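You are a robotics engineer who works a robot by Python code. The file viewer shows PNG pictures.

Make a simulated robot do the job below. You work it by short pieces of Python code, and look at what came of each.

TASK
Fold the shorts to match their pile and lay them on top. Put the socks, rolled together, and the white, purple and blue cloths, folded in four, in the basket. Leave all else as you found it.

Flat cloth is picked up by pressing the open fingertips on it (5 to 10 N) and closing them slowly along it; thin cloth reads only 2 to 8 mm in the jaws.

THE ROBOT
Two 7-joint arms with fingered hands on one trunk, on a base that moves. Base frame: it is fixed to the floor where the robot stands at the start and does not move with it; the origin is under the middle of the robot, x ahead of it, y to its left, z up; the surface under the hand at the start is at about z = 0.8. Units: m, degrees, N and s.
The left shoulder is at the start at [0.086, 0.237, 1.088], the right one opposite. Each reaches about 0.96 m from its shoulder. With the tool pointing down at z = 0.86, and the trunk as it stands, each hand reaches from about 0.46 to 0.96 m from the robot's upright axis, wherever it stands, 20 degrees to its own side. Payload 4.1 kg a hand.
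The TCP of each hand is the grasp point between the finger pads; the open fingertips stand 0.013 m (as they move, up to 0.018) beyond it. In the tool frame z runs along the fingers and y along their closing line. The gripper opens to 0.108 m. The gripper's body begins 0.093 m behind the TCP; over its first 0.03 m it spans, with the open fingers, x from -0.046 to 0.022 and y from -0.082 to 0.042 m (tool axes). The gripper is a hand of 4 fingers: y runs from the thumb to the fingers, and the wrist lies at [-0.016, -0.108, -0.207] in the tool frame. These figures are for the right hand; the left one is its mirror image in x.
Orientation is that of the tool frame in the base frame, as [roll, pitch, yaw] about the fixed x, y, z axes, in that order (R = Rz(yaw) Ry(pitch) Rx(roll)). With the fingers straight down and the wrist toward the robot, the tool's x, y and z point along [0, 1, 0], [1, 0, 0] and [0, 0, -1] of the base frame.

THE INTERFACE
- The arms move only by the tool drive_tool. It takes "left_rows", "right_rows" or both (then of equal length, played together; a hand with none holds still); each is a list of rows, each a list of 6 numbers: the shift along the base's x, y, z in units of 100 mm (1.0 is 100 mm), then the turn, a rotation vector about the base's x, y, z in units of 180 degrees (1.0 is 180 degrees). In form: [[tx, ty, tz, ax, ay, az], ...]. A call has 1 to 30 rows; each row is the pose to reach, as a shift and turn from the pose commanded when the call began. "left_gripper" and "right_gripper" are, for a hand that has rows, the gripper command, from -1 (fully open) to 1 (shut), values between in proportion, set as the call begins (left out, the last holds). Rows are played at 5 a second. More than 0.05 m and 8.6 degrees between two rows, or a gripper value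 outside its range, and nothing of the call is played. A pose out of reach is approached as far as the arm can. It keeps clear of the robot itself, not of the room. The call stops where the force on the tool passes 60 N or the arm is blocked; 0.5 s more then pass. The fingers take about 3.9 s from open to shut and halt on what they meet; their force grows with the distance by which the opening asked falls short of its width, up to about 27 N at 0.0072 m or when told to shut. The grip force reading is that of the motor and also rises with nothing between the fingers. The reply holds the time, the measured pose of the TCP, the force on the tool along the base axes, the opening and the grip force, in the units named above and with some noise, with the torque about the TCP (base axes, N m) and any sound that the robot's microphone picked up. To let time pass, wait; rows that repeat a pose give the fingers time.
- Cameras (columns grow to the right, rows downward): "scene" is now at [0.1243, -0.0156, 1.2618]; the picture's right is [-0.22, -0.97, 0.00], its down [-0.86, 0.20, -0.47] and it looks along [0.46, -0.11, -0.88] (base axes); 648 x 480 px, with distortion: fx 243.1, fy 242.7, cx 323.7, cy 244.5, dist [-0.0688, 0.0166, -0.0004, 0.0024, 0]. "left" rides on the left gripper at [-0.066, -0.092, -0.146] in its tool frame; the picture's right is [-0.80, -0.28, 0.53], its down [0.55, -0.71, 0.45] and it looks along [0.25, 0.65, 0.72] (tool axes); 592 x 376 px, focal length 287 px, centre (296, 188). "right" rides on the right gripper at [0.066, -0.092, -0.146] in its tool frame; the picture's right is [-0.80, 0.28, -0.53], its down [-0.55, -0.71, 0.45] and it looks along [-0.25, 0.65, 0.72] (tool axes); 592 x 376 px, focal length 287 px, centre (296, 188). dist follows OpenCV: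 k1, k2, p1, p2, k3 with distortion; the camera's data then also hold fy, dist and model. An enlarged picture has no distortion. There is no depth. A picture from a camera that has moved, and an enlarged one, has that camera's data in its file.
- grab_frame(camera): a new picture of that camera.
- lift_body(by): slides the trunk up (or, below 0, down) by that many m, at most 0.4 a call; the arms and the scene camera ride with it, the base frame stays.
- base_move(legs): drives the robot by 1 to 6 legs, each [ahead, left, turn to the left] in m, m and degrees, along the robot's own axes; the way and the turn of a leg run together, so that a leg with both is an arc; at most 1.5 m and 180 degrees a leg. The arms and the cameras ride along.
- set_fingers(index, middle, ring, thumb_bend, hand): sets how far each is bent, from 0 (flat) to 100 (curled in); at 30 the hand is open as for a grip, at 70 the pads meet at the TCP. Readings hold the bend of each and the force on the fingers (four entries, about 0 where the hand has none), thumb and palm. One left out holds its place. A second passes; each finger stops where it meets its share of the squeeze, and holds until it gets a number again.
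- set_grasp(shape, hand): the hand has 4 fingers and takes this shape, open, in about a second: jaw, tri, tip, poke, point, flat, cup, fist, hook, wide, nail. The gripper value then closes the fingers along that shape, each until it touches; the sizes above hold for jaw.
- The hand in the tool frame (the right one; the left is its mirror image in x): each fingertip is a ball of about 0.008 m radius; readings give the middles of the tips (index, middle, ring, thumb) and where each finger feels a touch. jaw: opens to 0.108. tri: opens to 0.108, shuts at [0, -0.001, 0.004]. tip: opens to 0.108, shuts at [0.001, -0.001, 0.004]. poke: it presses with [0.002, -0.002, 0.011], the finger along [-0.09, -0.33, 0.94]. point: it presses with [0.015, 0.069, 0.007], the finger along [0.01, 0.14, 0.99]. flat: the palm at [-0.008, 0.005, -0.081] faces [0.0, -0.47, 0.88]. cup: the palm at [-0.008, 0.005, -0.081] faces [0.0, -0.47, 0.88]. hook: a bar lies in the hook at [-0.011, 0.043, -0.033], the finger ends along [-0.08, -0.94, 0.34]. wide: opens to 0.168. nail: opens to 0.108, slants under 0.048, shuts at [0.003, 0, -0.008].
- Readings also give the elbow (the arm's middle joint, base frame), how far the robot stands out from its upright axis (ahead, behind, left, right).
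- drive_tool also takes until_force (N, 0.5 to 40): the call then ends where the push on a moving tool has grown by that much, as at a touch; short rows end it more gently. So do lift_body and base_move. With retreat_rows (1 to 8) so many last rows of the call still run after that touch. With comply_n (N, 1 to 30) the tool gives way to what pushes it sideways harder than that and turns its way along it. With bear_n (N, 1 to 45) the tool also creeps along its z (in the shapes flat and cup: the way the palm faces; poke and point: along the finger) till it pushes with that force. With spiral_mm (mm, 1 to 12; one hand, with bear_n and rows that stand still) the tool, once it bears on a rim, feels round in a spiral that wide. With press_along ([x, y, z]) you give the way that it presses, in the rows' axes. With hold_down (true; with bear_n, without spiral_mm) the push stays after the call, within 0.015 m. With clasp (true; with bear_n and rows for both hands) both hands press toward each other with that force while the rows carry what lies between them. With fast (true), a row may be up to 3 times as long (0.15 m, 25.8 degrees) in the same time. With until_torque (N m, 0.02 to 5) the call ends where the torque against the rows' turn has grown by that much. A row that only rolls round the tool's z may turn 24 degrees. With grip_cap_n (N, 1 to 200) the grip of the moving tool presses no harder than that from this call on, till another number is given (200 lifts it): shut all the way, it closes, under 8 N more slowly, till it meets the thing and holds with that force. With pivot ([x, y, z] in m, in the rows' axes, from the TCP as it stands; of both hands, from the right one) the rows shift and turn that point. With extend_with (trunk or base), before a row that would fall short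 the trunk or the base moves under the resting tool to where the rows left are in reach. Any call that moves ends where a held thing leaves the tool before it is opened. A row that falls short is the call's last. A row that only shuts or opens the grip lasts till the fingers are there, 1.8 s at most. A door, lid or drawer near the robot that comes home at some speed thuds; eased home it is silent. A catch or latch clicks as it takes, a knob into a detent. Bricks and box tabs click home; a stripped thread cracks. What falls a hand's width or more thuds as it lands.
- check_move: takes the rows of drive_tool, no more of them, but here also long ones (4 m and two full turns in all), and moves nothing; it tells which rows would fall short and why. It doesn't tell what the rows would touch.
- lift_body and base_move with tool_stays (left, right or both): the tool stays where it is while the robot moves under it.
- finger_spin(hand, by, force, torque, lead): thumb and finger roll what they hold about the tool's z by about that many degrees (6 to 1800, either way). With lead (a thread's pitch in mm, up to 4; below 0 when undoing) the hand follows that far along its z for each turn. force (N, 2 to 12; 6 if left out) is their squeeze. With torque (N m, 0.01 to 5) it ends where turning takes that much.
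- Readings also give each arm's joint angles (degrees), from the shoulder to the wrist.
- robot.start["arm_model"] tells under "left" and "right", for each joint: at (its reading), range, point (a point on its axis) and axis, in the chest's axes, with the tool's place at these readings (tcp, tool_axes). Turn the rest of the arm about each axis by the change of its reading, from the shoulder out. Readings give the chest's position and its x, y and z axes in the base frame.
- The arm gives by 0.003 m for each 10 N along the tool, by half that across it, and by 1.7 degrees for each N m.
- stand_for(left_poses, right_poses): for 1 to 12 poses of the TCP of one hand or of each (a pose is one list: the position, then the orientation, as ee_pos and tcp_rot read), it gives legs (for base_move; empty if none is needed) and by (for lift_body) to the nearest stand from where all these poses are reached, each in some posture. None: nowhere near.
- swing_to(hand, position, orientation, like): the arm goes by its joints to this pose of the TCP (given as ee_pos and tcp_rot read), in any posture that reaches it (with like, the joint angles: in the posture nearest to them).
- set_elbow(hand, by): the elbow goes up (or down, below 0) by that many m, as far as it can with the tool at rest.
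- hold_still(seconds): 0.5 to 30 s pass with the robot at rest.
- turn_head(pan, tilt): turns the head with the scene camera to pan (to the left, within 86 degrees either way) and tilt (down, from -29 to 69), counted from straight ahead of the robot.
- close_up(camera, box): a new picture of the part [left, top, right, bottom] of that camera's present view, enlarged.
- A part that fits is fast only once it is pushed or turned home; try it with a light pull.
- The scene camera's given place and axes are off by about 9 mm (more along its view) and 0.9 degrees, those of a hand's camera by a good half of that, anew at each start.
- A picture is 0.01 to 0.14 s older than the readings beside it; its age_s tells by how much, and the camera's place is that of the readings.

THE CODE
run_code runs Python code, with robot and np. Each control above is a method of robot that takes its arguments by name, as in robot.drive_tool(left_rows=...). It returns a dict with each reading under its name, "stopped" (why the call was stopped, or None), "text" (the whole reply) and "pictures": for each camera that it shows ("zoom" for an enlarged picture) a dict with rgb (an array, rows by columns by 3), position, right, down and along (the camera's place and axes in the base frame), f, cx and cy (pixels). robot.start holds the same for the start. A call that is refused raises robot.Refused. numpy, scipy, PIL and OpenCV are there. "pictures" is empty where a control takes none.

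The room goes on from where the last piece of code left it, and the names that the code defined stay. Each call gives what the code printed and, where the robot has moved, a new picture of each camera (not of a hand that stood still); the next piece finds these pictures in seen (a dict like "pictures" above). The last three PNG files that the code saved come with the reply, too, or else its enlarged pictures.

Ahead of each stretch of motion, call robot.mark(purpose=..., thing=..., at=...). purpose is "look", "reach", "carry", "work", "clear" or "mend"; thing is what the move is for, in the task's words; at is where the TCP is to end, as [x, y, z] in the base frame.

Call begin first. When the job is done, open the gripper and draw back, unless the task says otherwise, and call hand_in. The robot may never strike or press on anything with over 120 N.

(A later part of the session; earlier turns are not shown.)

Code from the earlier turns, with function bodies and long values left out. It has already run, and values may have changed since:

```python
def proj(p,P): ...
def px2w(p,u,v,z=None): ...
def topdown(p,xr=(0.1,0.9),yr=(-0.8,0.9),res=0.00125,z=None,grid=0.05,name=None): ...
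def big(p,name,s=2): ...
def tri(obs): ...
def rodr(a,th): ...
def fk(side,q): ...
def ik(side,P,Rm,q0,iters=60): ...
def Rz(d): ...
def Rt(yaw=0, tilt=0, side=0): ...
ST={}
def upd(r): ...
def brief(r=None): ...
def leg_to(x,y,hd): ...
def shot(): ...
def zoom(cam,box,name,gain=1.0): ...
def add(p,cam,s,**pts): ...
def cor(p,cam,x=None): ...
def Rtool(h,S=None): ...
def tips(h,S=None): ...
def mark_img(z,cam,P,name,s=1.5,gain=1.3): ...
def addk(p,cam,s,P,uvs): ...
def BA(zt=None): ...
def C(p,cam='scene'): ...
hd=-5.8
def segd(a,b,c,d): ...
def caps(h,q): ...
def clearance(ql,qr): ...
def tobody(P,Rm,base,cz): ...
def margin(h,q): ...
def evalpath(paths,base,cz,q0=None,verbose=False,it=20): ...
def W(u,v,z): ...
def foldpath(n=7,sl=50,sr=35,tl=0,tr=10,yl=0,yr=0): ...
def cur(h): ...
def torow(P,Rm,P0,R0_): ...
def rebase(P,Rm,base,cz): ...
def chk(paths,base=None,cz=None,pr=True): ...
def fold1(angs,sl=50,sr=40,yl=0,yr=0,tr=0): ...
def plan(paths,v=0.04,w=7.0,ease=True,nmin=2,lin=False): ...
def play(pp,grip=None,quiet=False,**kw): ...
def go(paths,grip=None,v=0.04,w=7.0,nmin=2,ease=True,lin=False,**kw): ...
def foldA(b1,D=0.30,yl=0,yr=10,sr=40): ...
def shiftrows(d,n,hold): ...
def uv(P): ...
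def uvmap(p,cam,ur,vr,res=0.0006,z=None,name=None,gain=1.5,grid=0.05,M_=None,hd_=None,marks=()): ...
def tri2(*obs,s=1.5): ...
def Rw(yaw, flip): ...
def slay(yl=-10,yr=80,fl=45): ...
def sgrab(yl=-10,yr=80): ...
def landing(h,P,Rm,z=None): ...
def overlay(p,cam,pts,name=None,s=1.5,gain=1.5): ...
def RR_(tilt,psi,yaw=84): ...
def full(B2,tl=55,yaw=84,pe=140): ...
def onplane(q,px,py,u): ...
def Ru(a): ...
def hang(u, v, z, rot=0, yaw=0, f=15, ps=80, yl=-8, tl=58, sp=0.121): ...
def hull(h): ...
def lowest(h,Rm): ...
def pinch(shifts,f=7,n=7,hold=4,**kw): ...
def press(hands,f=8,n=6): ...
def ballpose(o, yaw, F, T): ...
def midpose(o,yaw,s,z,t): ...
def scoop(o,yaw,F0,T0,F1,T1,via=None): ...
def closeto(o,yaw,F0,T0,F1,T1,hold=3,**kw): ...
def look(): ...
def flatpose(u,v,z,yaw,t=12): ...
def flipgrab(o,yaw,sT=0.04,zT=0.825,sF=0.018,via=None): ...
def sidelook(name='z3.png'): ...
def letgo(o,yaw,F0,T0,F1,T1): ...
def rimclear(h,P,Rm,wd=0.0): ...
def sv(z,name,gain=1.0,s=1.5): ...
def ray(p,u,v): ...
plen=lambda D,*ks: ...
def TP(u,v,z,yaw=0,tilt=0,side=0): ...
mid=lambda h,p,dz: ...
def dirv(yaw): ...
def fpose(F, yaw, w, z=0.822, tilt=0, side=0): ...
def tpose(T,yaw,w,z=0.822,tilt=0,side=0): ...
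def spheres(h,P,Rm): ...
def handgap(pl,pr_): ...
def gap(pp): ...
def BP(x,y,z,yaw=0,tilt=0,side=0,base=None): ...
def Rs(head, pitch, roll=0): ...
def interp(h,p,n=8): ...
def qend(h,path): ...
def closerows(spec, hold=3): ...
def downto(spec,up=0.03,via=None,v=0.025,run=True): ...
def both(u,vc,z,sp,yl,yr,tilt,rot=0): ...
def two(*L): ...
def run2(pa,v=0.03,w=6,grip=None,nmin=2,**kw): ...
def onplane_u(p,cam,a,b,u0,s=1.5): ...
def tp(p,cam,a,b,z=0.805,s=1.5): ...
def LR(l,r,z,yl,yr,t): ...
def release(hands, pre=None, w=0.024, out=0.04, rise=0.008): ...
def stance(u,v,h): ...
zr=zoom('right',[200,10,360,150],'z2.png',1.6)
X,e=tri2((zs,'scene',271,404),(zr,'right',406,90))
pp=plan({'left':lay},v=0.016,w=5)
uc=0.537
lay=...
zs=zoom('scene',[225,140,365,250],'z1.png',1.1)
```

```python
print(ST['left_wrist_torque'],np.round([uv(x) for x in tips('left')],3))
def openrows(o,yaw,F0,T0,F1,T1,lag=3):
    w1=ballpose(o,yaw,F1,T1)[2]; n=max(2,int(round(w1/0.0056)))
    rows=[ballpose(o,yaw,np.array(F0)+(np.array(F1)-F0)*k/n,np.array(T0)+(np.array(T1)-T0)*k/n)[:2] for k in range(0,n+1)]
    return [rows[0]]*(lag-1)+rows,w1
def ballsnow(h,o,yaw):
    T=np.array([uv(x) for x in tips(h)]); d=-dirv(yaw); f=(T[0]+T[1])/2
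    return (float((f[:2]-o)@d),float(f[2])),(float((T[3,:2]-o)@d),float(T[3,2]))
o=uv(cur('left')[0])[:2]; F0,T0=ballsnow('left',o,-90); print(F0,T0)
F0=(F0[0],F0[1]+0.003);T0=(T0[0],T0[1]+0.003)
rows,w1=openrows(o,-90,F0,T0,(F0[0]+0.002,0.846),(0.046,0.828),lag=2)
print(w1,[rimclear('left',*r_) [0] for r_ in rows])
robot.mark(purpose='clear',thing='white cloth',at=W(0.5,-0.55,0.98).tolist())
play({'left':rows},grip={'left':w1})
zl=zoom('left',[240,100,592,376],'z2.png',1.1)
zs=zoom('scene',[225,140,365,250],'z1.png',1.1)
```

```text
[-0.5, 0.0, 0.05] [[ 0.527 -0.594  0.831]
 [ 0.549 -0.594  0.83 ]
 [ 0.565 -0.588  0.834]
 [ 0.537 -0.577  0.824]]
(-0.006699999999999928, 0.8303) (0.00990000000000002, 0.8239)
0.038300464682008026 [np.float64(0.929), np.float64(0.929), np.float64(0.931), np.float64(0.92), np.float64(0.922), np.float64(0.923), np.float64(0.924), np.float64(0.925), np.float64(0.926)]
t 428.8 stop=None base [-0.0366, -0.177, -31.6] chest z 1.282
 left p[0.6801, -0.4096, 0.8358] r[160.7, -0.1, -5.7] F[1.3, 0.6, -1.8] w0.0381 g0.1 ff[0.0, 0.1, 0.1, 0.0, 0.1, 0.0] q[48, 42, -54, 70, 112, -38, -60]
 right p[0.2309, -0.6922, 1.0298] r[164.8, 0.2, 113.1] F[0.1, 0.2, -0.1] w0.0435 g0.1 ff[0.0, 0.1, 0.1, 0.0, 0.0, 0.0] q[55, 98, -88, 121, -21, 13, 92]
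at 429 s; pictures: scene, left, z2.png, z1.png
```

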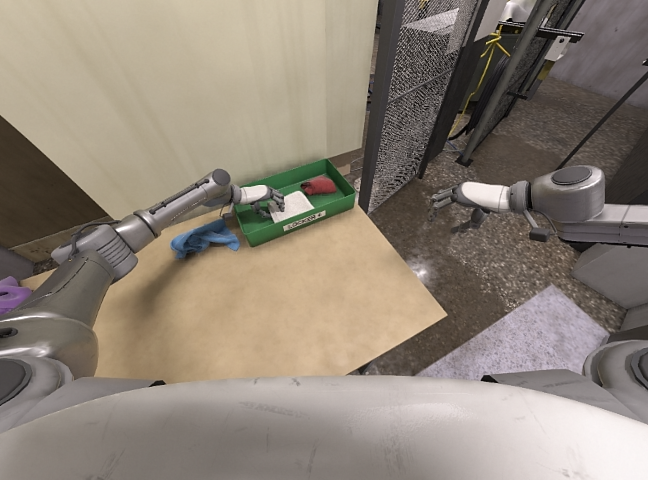

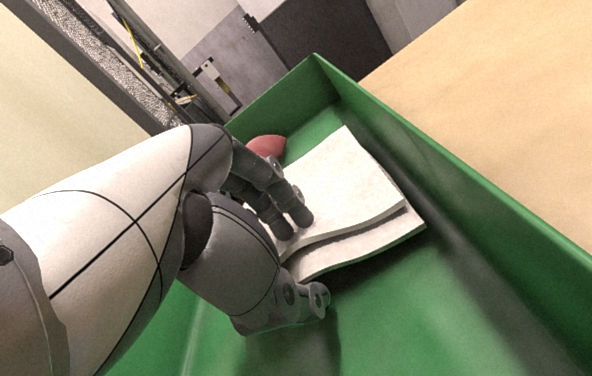

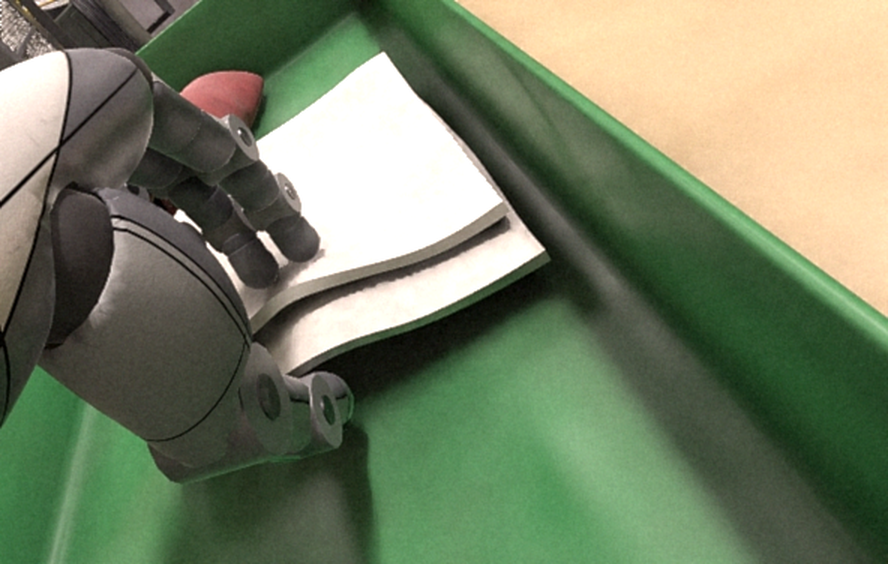

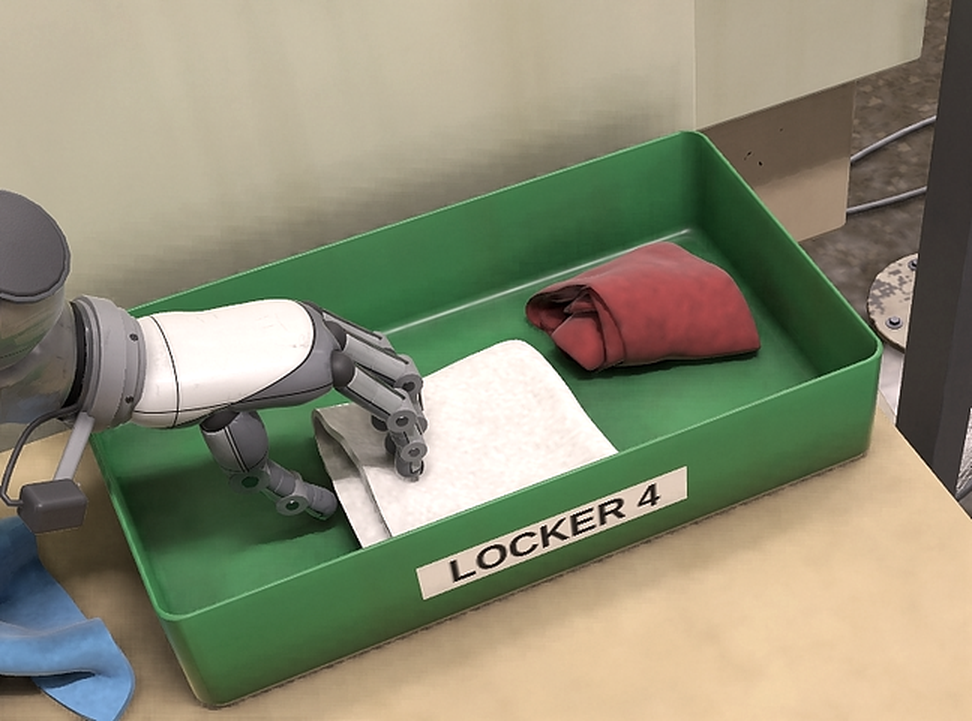

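```python
zl=zoom('left',[270,190,450,320],'z2.png',2.2)
zs=zoom('scene',[262,192,292,222],'z1.png',1.2)
```

```text
at 429 s; pictures: z2.png, z1.png
```

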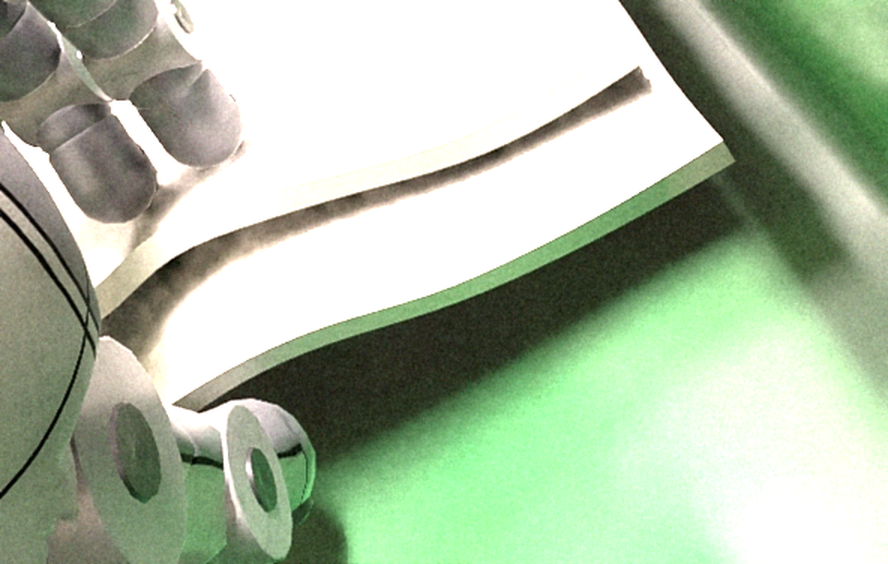

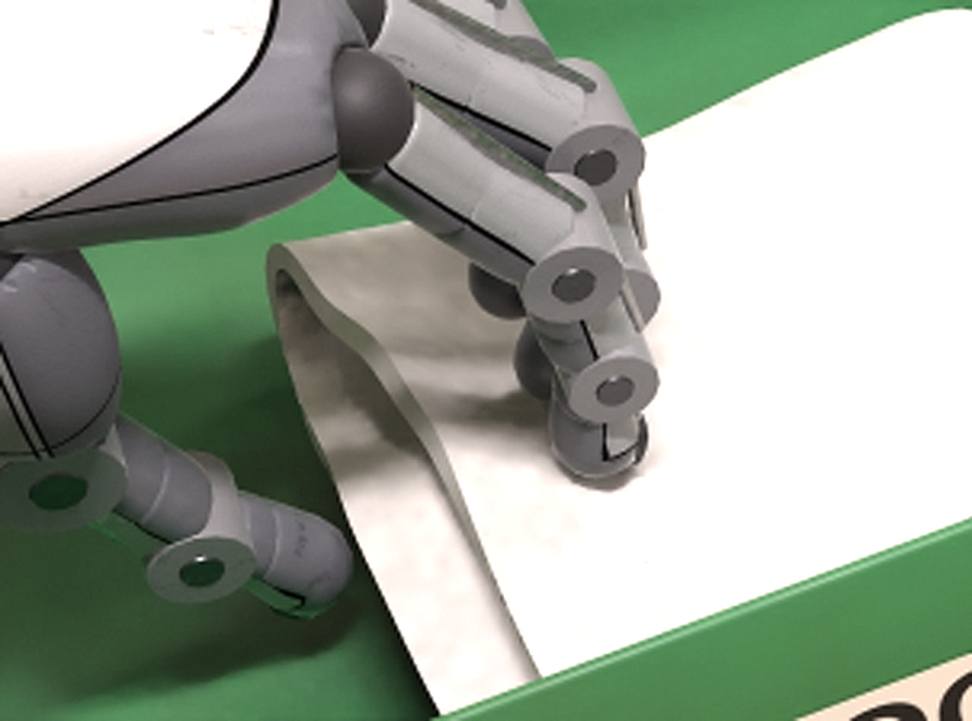

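```python
F0,T0=ballsnow('left',o,-90); print(F0,T0)
def BPZ(F,t):  # finger balls at F=(s,z), opening as it is, tilt t
    L=ST['left_gripper_width']+0.0155; T=(F[0]+L*np.cos(np.radians(t)),F[1]-L*np.sin(np.radians(t))); return ballpose(o,-90,F,T)[:2]
pa=[BPZ((F0[0]-0.003,0.840),14),BPZ((F0[0]-0.011,0.834),10),BPZ((F0[0]-0.017,0.829),6)]
robot.mark(purpose='work',thing='white cloth',at=pa[-1][0].tolist())
run2({'left':pa},v=0.006,w=3); print(np.round(tips('left')[:,2],4))
zl=zoom('left',[240,100,592,376],'z2.png',1.2)
zs=zoom('scene',[225,140,365,250],'z1.png',1.1)
```

```text
(-0.002849999999999908, 0.8410500000000001) (0.0494, 0.8236)
every row is in reach gap 0.47 (np.float64(0.0), 9, 54)
t 430.7 stop=None base [-0.0366, -0.1769, -31.6] chest z 1.281
 left p[0.6789, -0.4257, 0.8305] r[173.9, 0.1, -5.6] F[1.5, 3.2, 1.6] w0.0384 g0.1 ff[0.0, 0.0, 0.0, 0.0, 0.1, 0.0] q[57, 41, -68, 69, 101, -38, -42]
 right p[0.2308, -0.6922, 1.0298] r[164.8, 0.2, 113.1] F[0.1, 0.5, -0.2] w0.0435 g0.0 ff[0.1, 0.0, 0.1, 0.0, 0.0, 0.0] q[55, 98, -88, 121, -21, 13, 92]
[0.8292 0.8306 0.8333 0.8246]
at 431 s; pictures: scene, left, z2.png, z1.png
```

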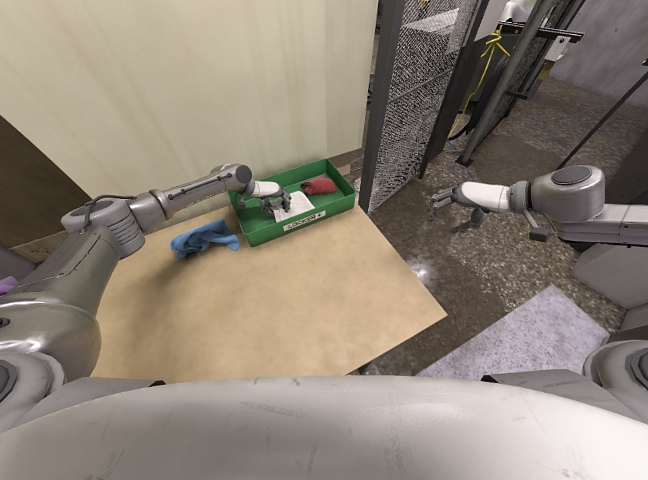

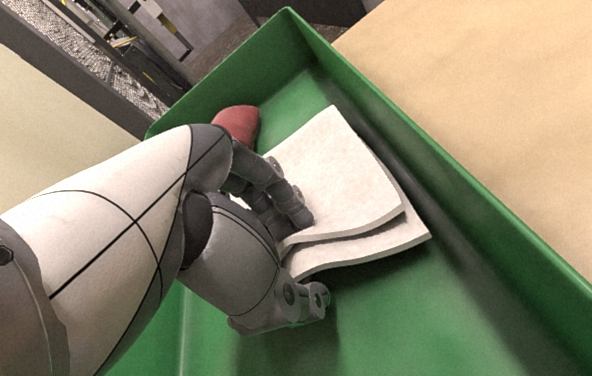

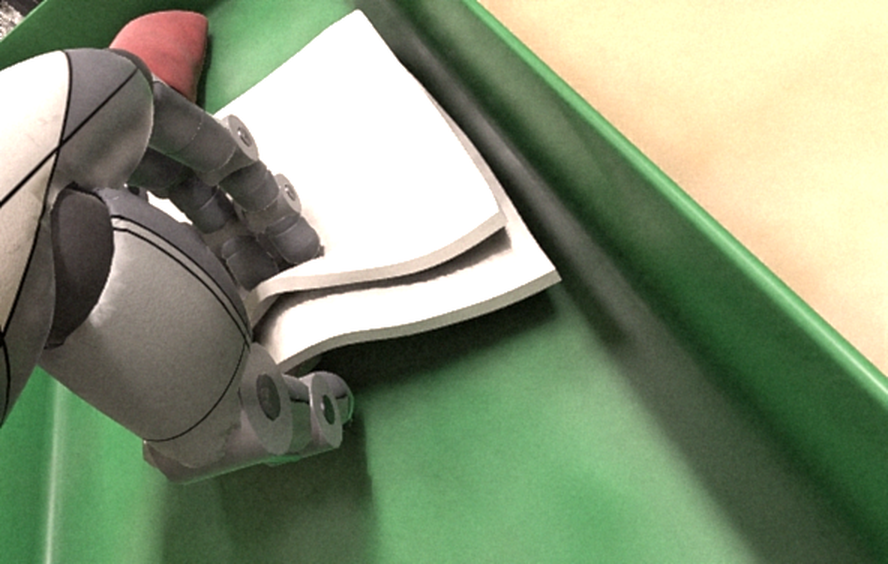

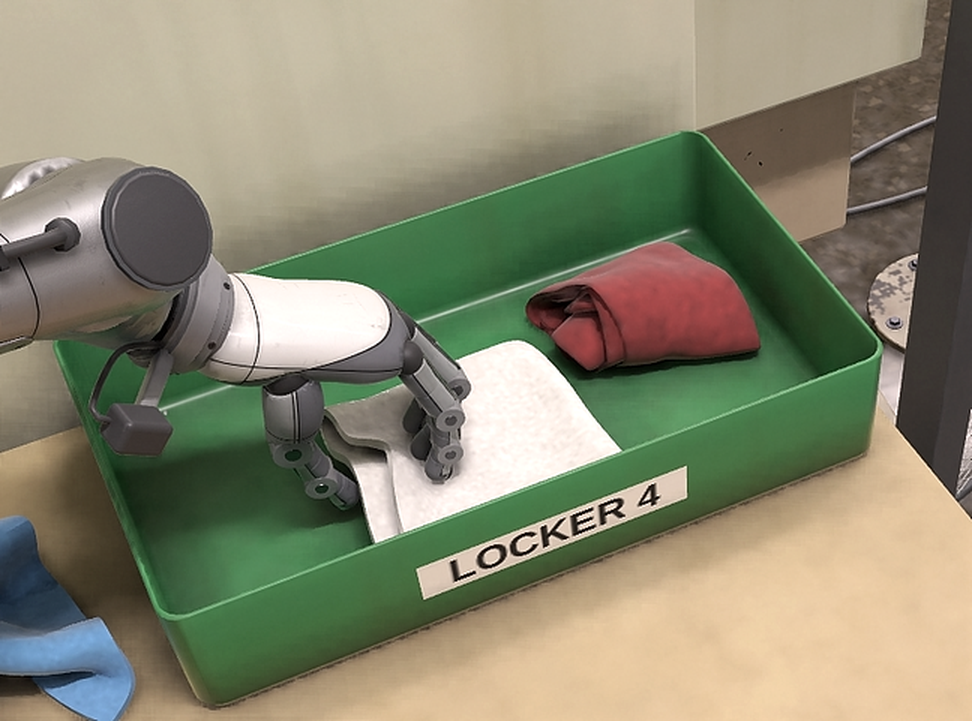

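```python
X,e=tri2((zs,'scene',358,478),(zl,'left',300,352)); print(np.round(uv(X),3),e)
for zz in (0.825,0.835): print(tp(zs,'scene',358,478,zz),tp(zs,'scene',372,540,zz),tp(zl,'left',340,338,zz),tp(zl,'left',558,272,zz))
F0,T0=ballsnow('left',o,-90); print(F0,T0,o)
```

```text
[ 0.532 -0.561  0.841] 0.0
[ 0.5471 -0.5639] [ 0.4987 -0.5546] [ 0.525  -0.5687] [ 0.4625 -0.5529]
[ 0.5373 -0.5623] [ 0.4897 -0.5532] [ 0.5213 -0.5624] [ 0.4629 -0.5477]
(-0.018549999999999955, 0.8299000000000001) (0.0354000000000001, 0.8246) [ 0.5372 -0.5873]
at 431 s; pictures: none, as the robot has not moved
```

```python
def BPT(T,t):
    L=ST['left_gripper_width']+0.0155; F=(T[0]-L*np.cos(np.radians(t)),T[1]+L*np.sin(np.radians(t))); return ballpose(o,-90,F,T)[:2]
pa=[BPT((0.024,0.8235),14),BPT((0.014,0.828),22),BPT((0.006,0.852),27)]
print([rimclear('left',*p_) for p_ in pa])
robot.mark(purpose='mend',thing='white cloth',at=pa[-1][0].tolist())
run2({'left':pa},v=0.011,w=4.5); print(np.round(tips('left')[:,2],4))
zl=zoom('left',[240,130,560,376],'z2.png',1.6)
zs=zoom('scene',[225,140,365,250],'z1.png',1.1)
```

```text
[(np.float64(0.948), np.float64(0.613), np.float64(-0.623), np.float64(-0.376)), (np.float64(0.934), np.float64(0.613), np.float64(-0.624), np.float64(-0.364)), (np.float64(0.946), np.float64(0.613), np.float64(-0.626), np.float64(-0.36))]
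every row is in reach gap 0.465 (np.float64(0.0), 9, 50)
t 433.0 stop=None base [-0.0366, -0.177, -31.6] chest z 1.281
 left p[0.6771, -0.4494, 0.8668] r[152.9, 0.1, -6.0] F[0.2, 0.9, -1.8] w0.0371 g0.1 ff[0.0, 0.1, 0.1, 0.0, 0.1, 0.0] q[48, 40, -49, 68, 117, -39, -66]
 right p[0.231, -0.6923, 1.0298] r[164.8, 0.2, 113.1] F[0.1, 0.5, -0.2] w0.0435 g0.1 ff[0.1, 0.0, 0.0, 0.0, 0.0, 0.0] q[55, 98, -88, 121, -21, 13, 92]
[0.875  0.8755 0.8792 0.8512]
at 433 s; pictures: scene, left, z2.png, z1.png
```

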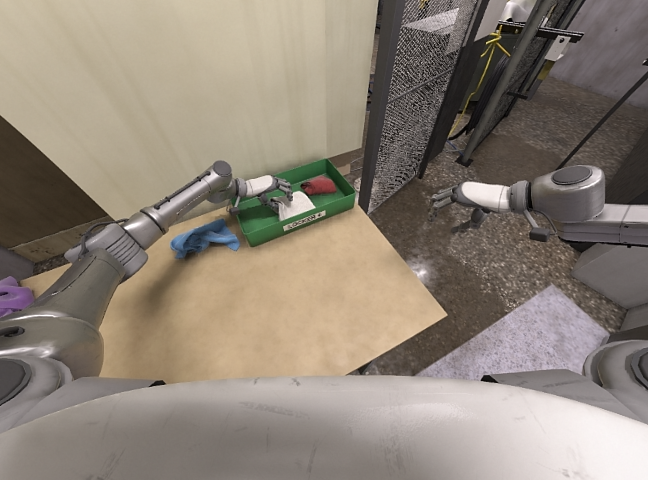

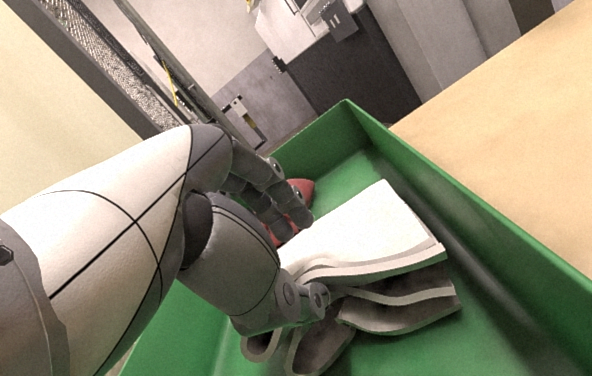

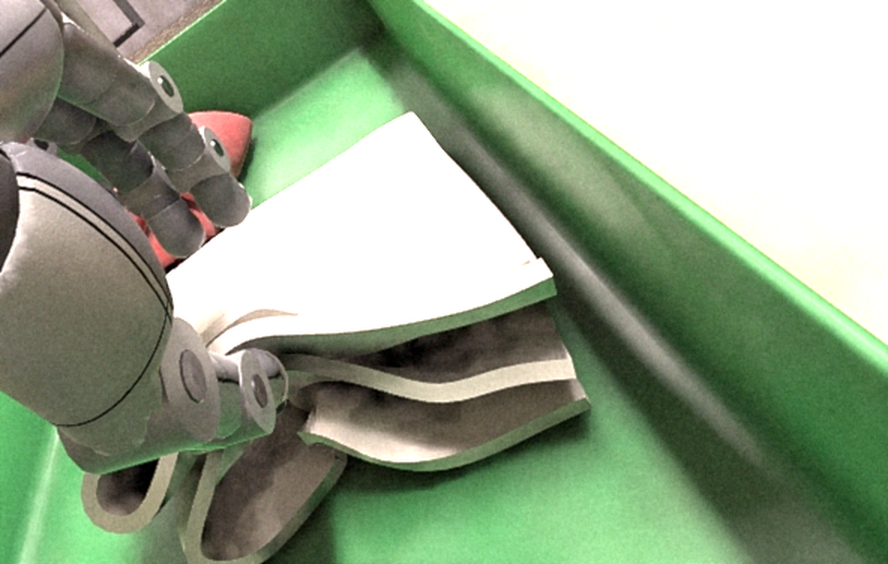

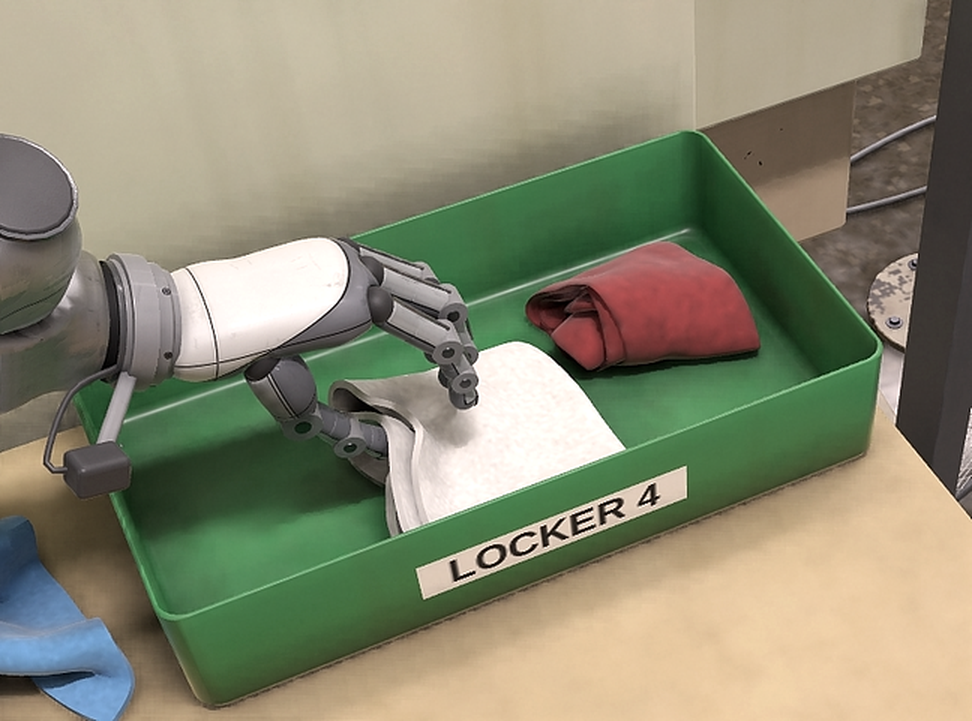

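```python
pa=[BPT((0.018,0.843),27),BPT((0.036,0.835),27),BPT((0.052,0.845),25)]
print([rimclear('left',*p_) for p_ in pa])
robot.mark(purpose='clear',thing='white cloth',at=pa[-1][0].tolist())
run2({'left':pa},v=0.014,w=4.5)
zl=zoom('left',[240,130,560,376],'z2.png',1.4)
zs=zoom('scene',[225,140,365,250],'z1.png',1.1)
```

```text
[(np.float64(0.936), np.float64(0.613), np.float64(-0.613), np.float64(-0.347)), (np.float64(0.919), np.float64(0.613), np.float64(-0.595), np.float64(-0.329)), (np.float64(0.909), np.float64(0.613), np.float64(-0.582), np.float64(-0.318))]
every row is in reach gap 0.468 (np.float64(0.0), 9, 52)
t 434.7 stop=None base [-0.0366, -0.177, -31.6] chest z 1.281
 left p[0.6805, -0.4038, 0.859] r[155.0, -0.3, -5.5] F[1.3, 0.7, -1.8] w0.0371 g0.0 ff[0.0, 0.0, 0.0, 0.0, 0.0, 0.0] q[45, 44, -49, 73, 116, -39, -64]
 right p[0.231, -0.6922, 1.0297] r[164.8, 0.2, 113.1] F[0.1, 0.7, -0.2] w0.0435 g0.0 ff[0.1, 0.0, 0.0, 0.1, 0.0, 0.0] q[55, 98, -88, 121, -21, 14, 92]
at 435 s; pictures: scene, left, z2.png, z1.png
```

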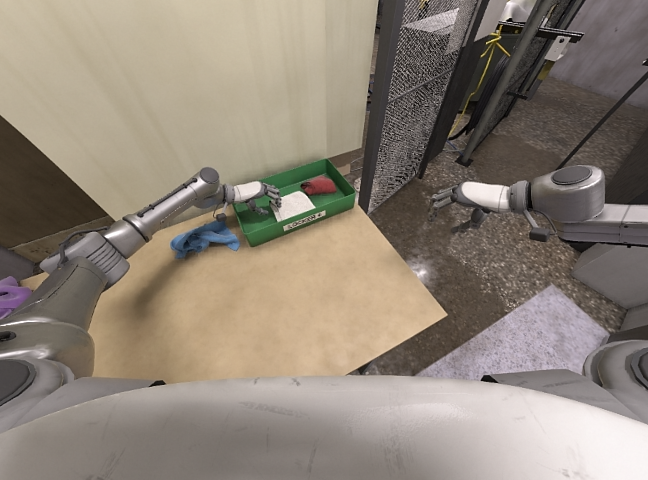

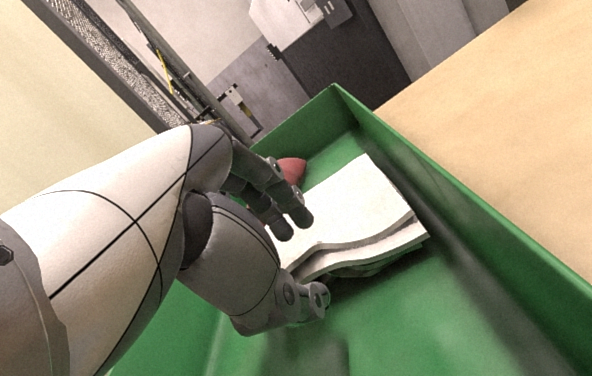

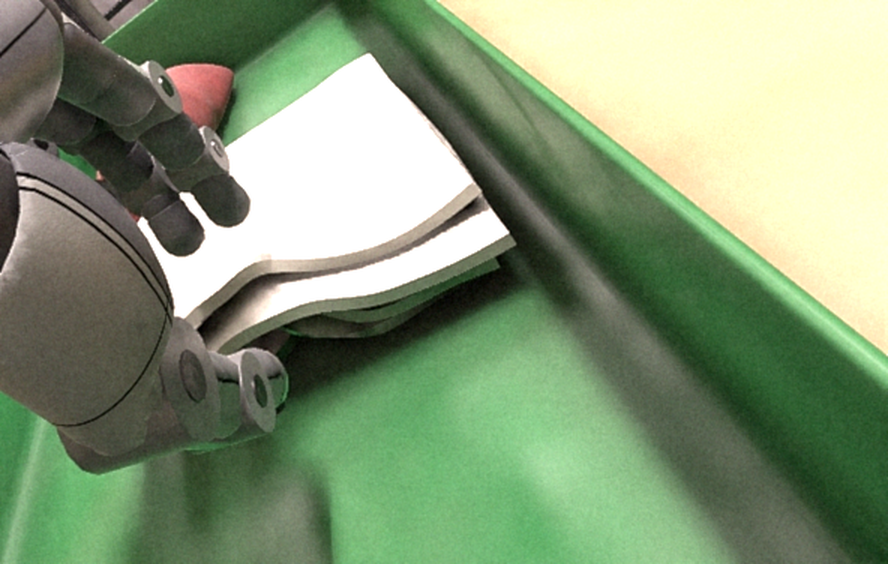

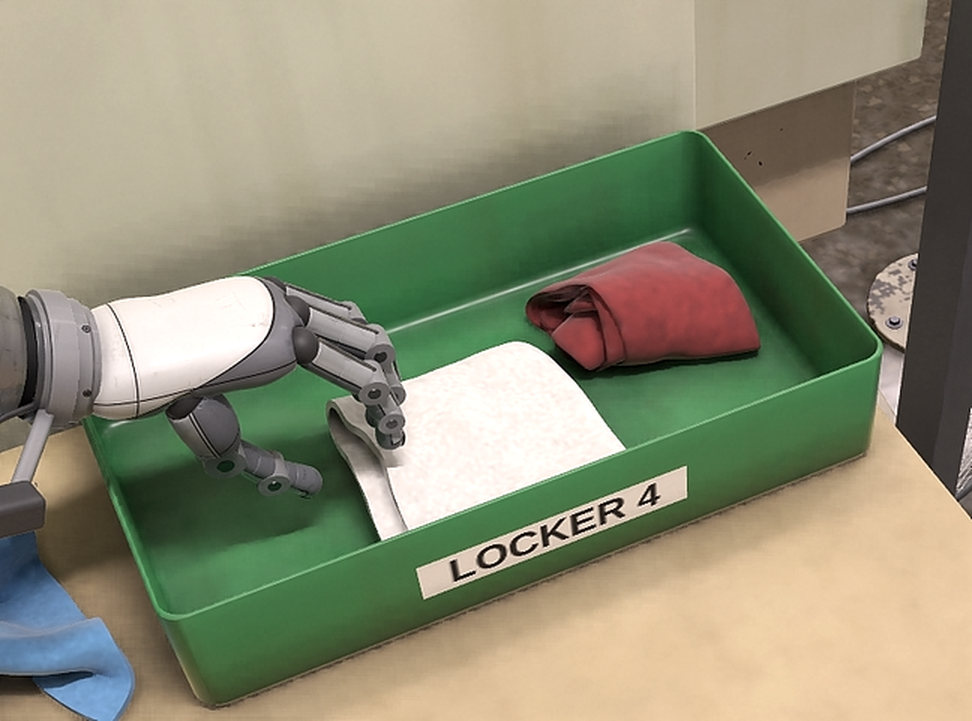

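```python
X,e=tri2((zs,'scene',372,462),(zl,'left',262,258)); print('top kink',np.round(uv(X),3),e)
o2=np.array([0.540,-0.5873])
def BPZ(F,t,o_=None):
    L=ST['left_gripper_width']+0.0155; T=(F[0]+L*np.cos(np.radians(t)),F[1]-L*np.sin(np.radians(t))); return ballpose(o2 if o_ is None else o_,-90,F,T)[:2]
pa=[BPZ((0.003,0.848),15),BPZ((0.001,0.829),5)]
print([rimclear('left',*p_) for p_ in pa])
robot.mark(purpose='work',thing='white cloth',at=pa[-1][0].tolist())
run2({'left':pa},v=0.011,w=5); print(np.round(tips('left')[:,2],4))
z0=zoom('left',[240,130,560,376],'z3.png',1.4)
robot.mark(purpose='clear',thing='white cloth',at=W(0.52,-0.53,0.93).tolist())
run2({'left':[BPZ((0.008,0.865),15),BPZ((0.03,0.905),25)]},v=0.025,w=6)
zl=zoom('left',[240,130,560,376],'z2.png',1.4)
zs=zoom('scene',[225,140,365,250],'z1.png',1.1)
```

```text
top kink [ 0.525 -0.57   0.853] 3.2
[(np.float64(0.941), np.float64(0.616), np.float64(-0.591), np.float64(-0.342)), (np.float64(0.966), np.float64(0.616), np.float64(-0.601), np.float64(-0.374))]
every row is in reach gap 0.482 (np.float64(0.0), 9, 56)
t 436.2 stop=None base [-0.0366, -0.177, -31.6] chest z 1.281
 left p[0.6837, -0.4059, 0.8317] r[175.0, 0.4, -5.8] F[2.4, 1.3, -1.0] w0.0384 g0.0 ff[0.0, 0.0, 0.0, 0.0, 0.0, 0.0] q[57, 43, -68, 70, 102, -40, -43]
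 right p[0.2307, -0.6925, 1.0297] r[164.8, 0.2, 113.1] F[0.4, 0.6, -0.1] w0.0435 g0.0 ff[0.0, 0.0, 0.1, 0.0, 0.0, 0.0] q[55, 98, -88, 121, -21, 14, 92]
[0.8304 0.8303 0.8338 0.8263]
every row is in reach gap 0.484 (np.float64(0.0), 9, 60)
t 438.1 stop=None base [-0.0366, -0.177, -31.6] chest z 1.282
 left p[0.6862, -0.3769, 0.896] r[155.1, -0.2, -5.7] F[2.3, 0.8, -1.8] w0.0381 g0.1 ff[0.0, 0.1, 0.1, 0.0, 0.0, 0.1] q[46, 50, -49, 78, 119, -39, -62]
 right p[0.2311, -0.692, 1.0298] r[164.8, 0.2, 113.1] F[0.8, 0.3, 0.0] w0.0435 g0.0 ff[0.1, 0.1, 0.0, 0.0, 0.0, 0.1] q[55, 97, -88, 121, -21, 13, 92]
at 438 s; pictures: scene, left, z3.png, z2.png, z1.png
```

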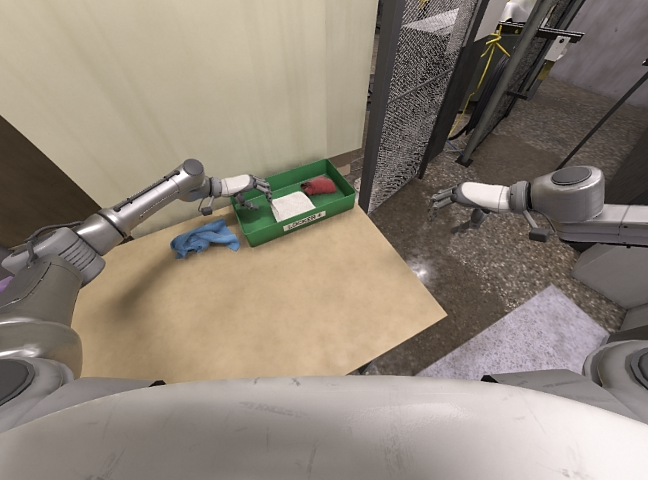

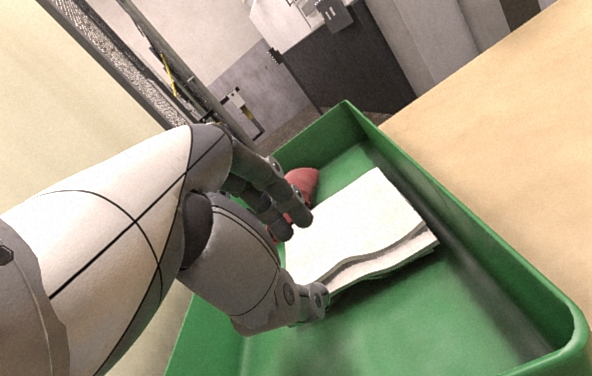

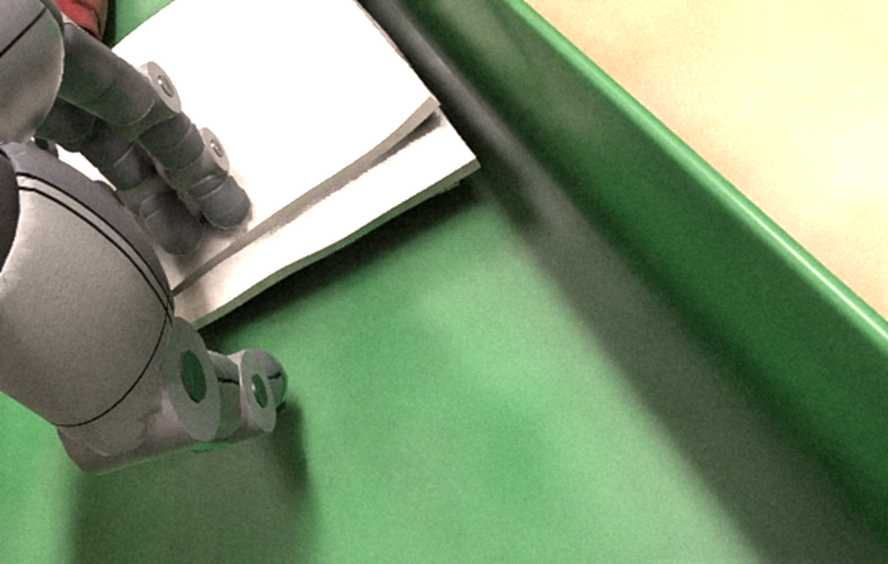

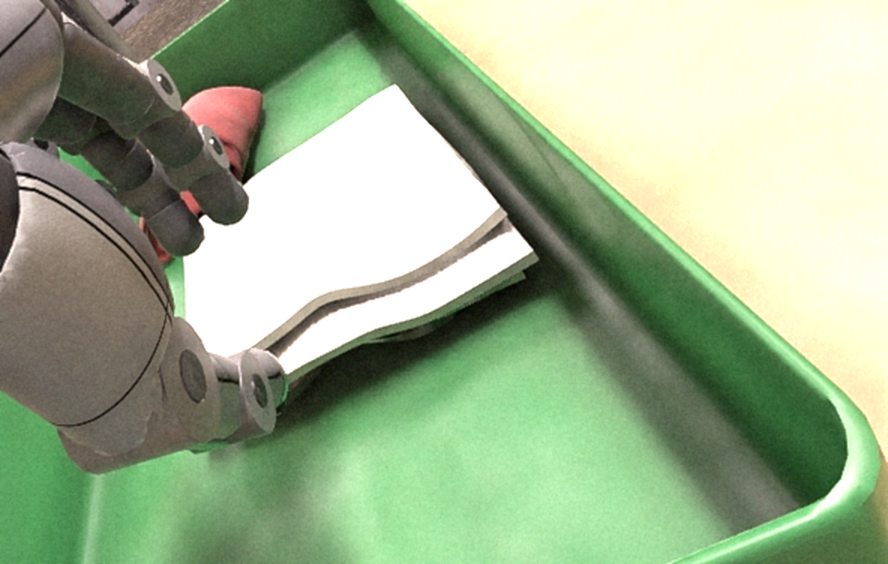

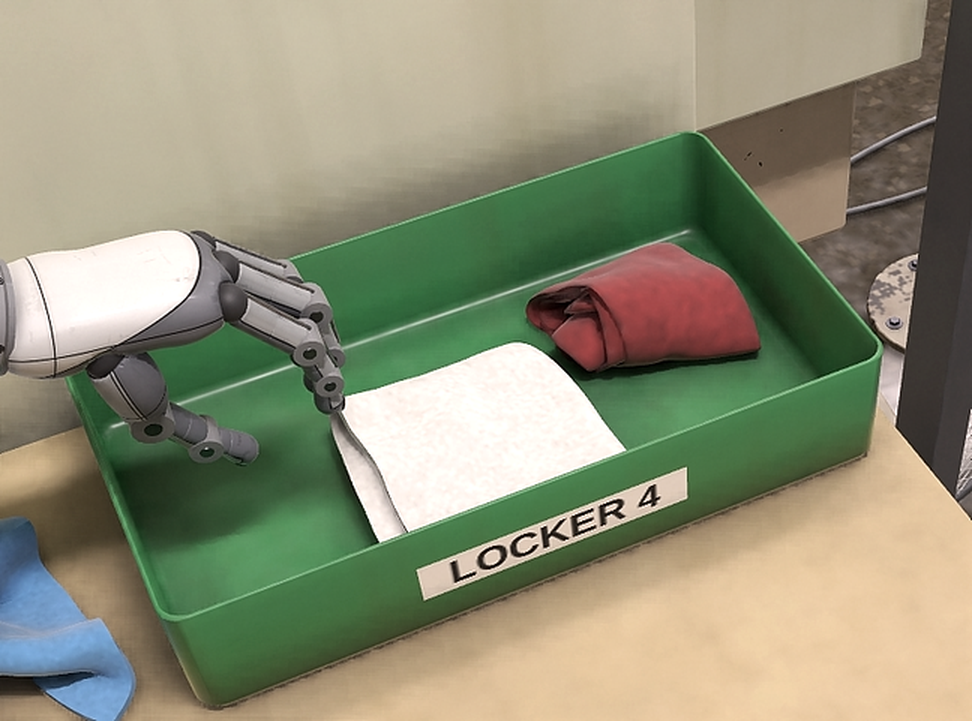

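```python
SP=stance(-0.24,0.08,12); cz=ST['chest position'][2]
hovL=TP(0.40,0.40,0.95,-12,5); hovR=TP(0.45,0.13,0.95,45,5)
print(evalpath({'left':[hovL],'right':[hovR]},SP,cz,verbose=True))
pL=rebase(*hovL,SP,cz); pR=rebase(*hovR,SP,cz)
print(np.round(uv(pL[0]),3),np.round(uv(pR[0]),3))
pl=[TP(0.53,-0.53,0.965,-80,20),(pL[0]*0.5+0.5*W(0.53,-0.53,0.98),Rt(hd-65,12)),pL]
robot.mark(purpose='reach',thing='purple cloth',at=W(0.49,0.325,0.815).tolist())
r=run2({'left':pl,'right':interp('right',pR,3)},v=0.04,w=7.5,grip={'left':0.046,'right':0.046})
if r is not None and not r['stopped']:
    r=robot.base_move(legs=[leg_to(*SP)]); brief(r)
    zl=zoom('left',[300,30,560,230],'z1.png',1.2)
    zr=zoom('right',[90,30,350,230],'z2.png',1.6)
    zs=zoom('scene',[250,150,340,225],'z3.png',1.2)
```

```text
0  l e0.000 [ 48  52 -61 106  38 -53  46] elb z1.15 r e0.000 [  79   51 -103  104   32  -32   75] elb z1.29 cl 0.18
(np.float64(0.0), np.float64(0.177), 38)
[ 0.502 -0.544  0.95 ] [ 0.376 -0.788  0.95 ]
every row is in reach gap 0.21 (np.float64(0.0), np.float64(0.177), 26)
t 441.1 stop=None base [-0.0366, -0.177, -31.6] chest z 1.281
 left p[0.6474, -0.3868, 0.9499] r[174.9, 0.1, 34.4] F[1.8, 1.2, 0.9] w0.0442 g0.1 ff[0.1, 0.0, 0.0, 0.0, 0.1, 0.1] q[52, 55, -66, 107, 38, -50, 51]
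 right p[0.4974, -0.6164, 0.9497] r[175.1, -0.1, 91.5] F[1.2, 1.1, 1.2] w0.0435 g0.0 ff[0.0, 0.0, 0.0, 0.1, 0.0, 0.0] q[99, 45, -135, 97, -5, -16, 129]
t 444.7 stop=None base [-0.0336, 0.3128, 7.3] chest z 1.281
 left p[0.6359, 0.5757, 0.9496] r[174.9, 0.1, 73.1] F[0.6, 0.5, -0.3] w0.0442 g0.0 ff[0.0, 0.1, 0.0, 0.0, 0.0, 0.0] q[52, 55, -66, 107, 38, -50, 51]
 right p[0.662, 0.3024, 0.9493] r[175.1, -0.1, 130.1] F[0.4, 0.3, 0.8] w0.0435 g0.2 ff[0.0, 0.0, 0.0, 0.0, 0.0, 0.0] q[99, 45, -135, 97, -5, -16, 129]
at 445 s; pictures: scene, right, left, z1.png, z2.png, z3.png
```

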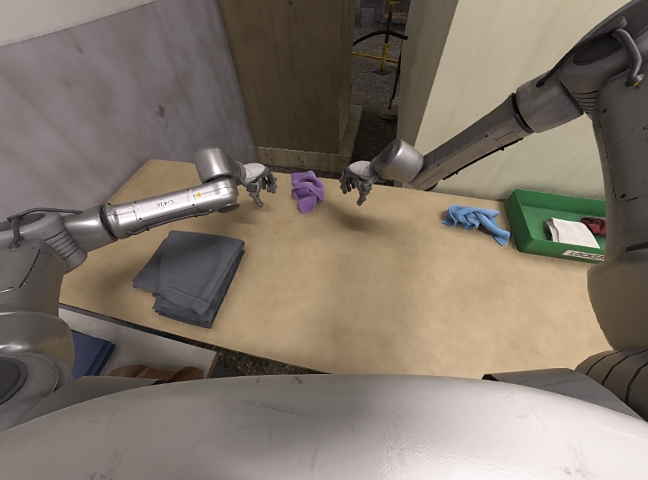

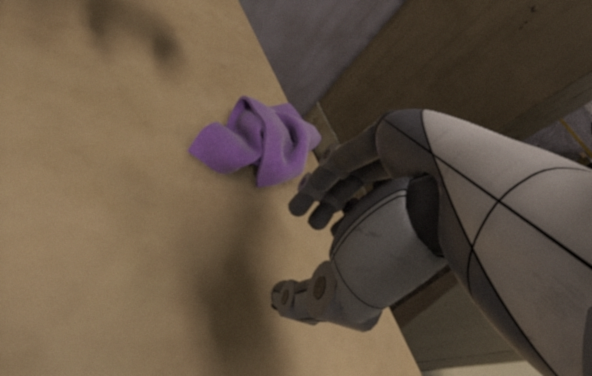

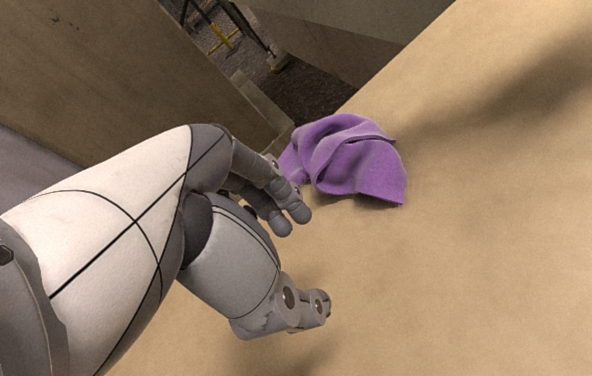

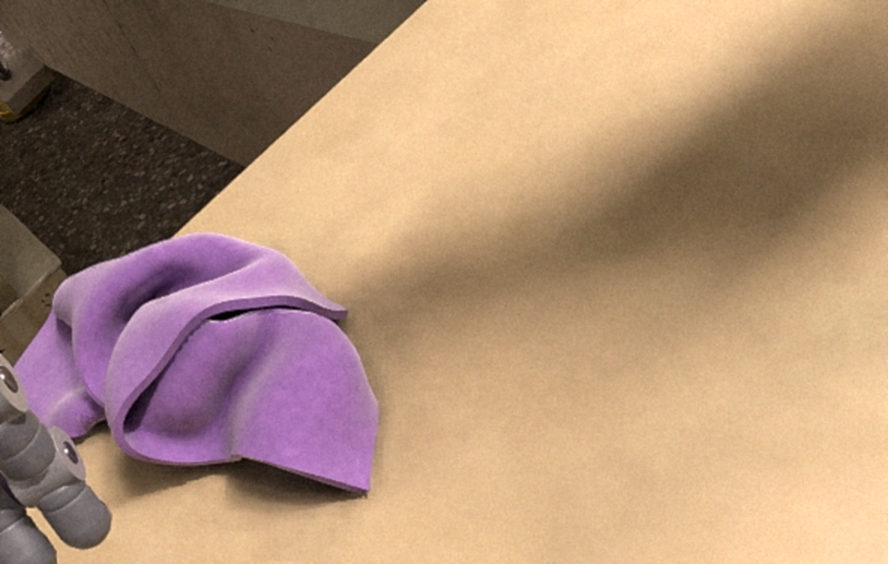

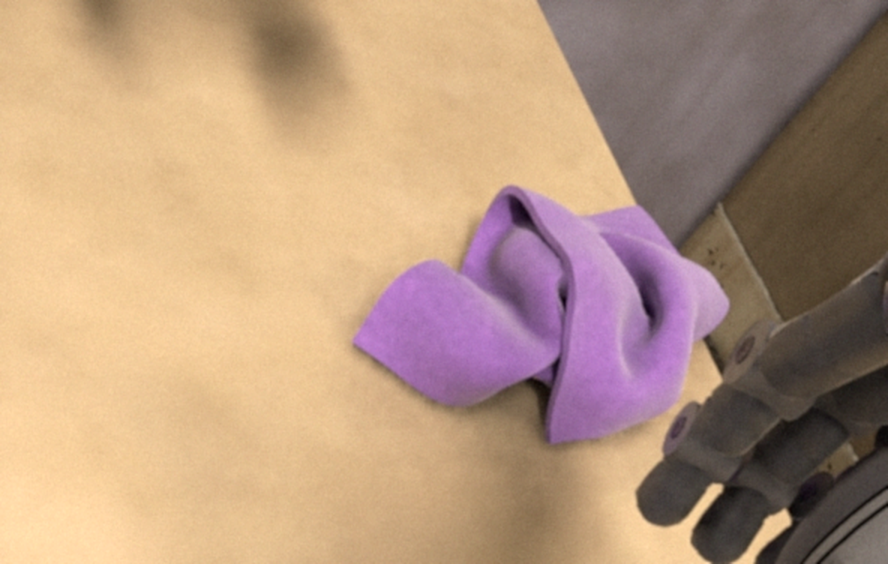

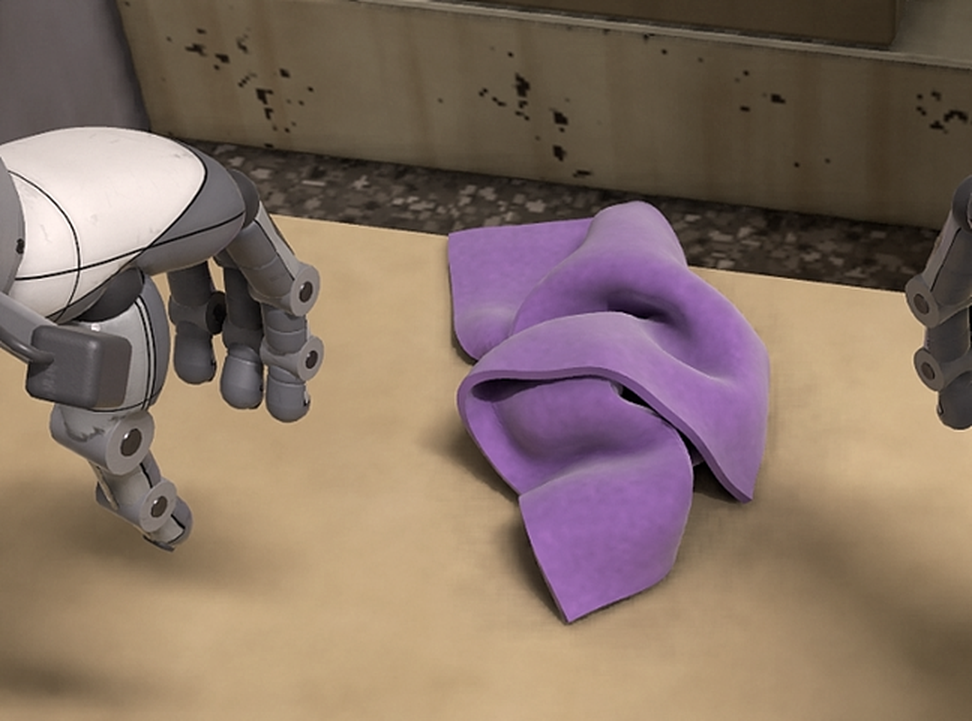

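```python
zl=zoom('left',[270,95,430,225],'z1.png',1.2)
zr=zoom('right',[180,85,335,200],'z2.png',1.7)
im=uvmap(zs,'scene',(0.42,0.74),(0.18,0.48),res=0.0005,z=0.805,name='z3.png',gain=1.2,grid=0.02)
```

```text
at 445 s; pictures: z1.png, z2.png, z3.png
```

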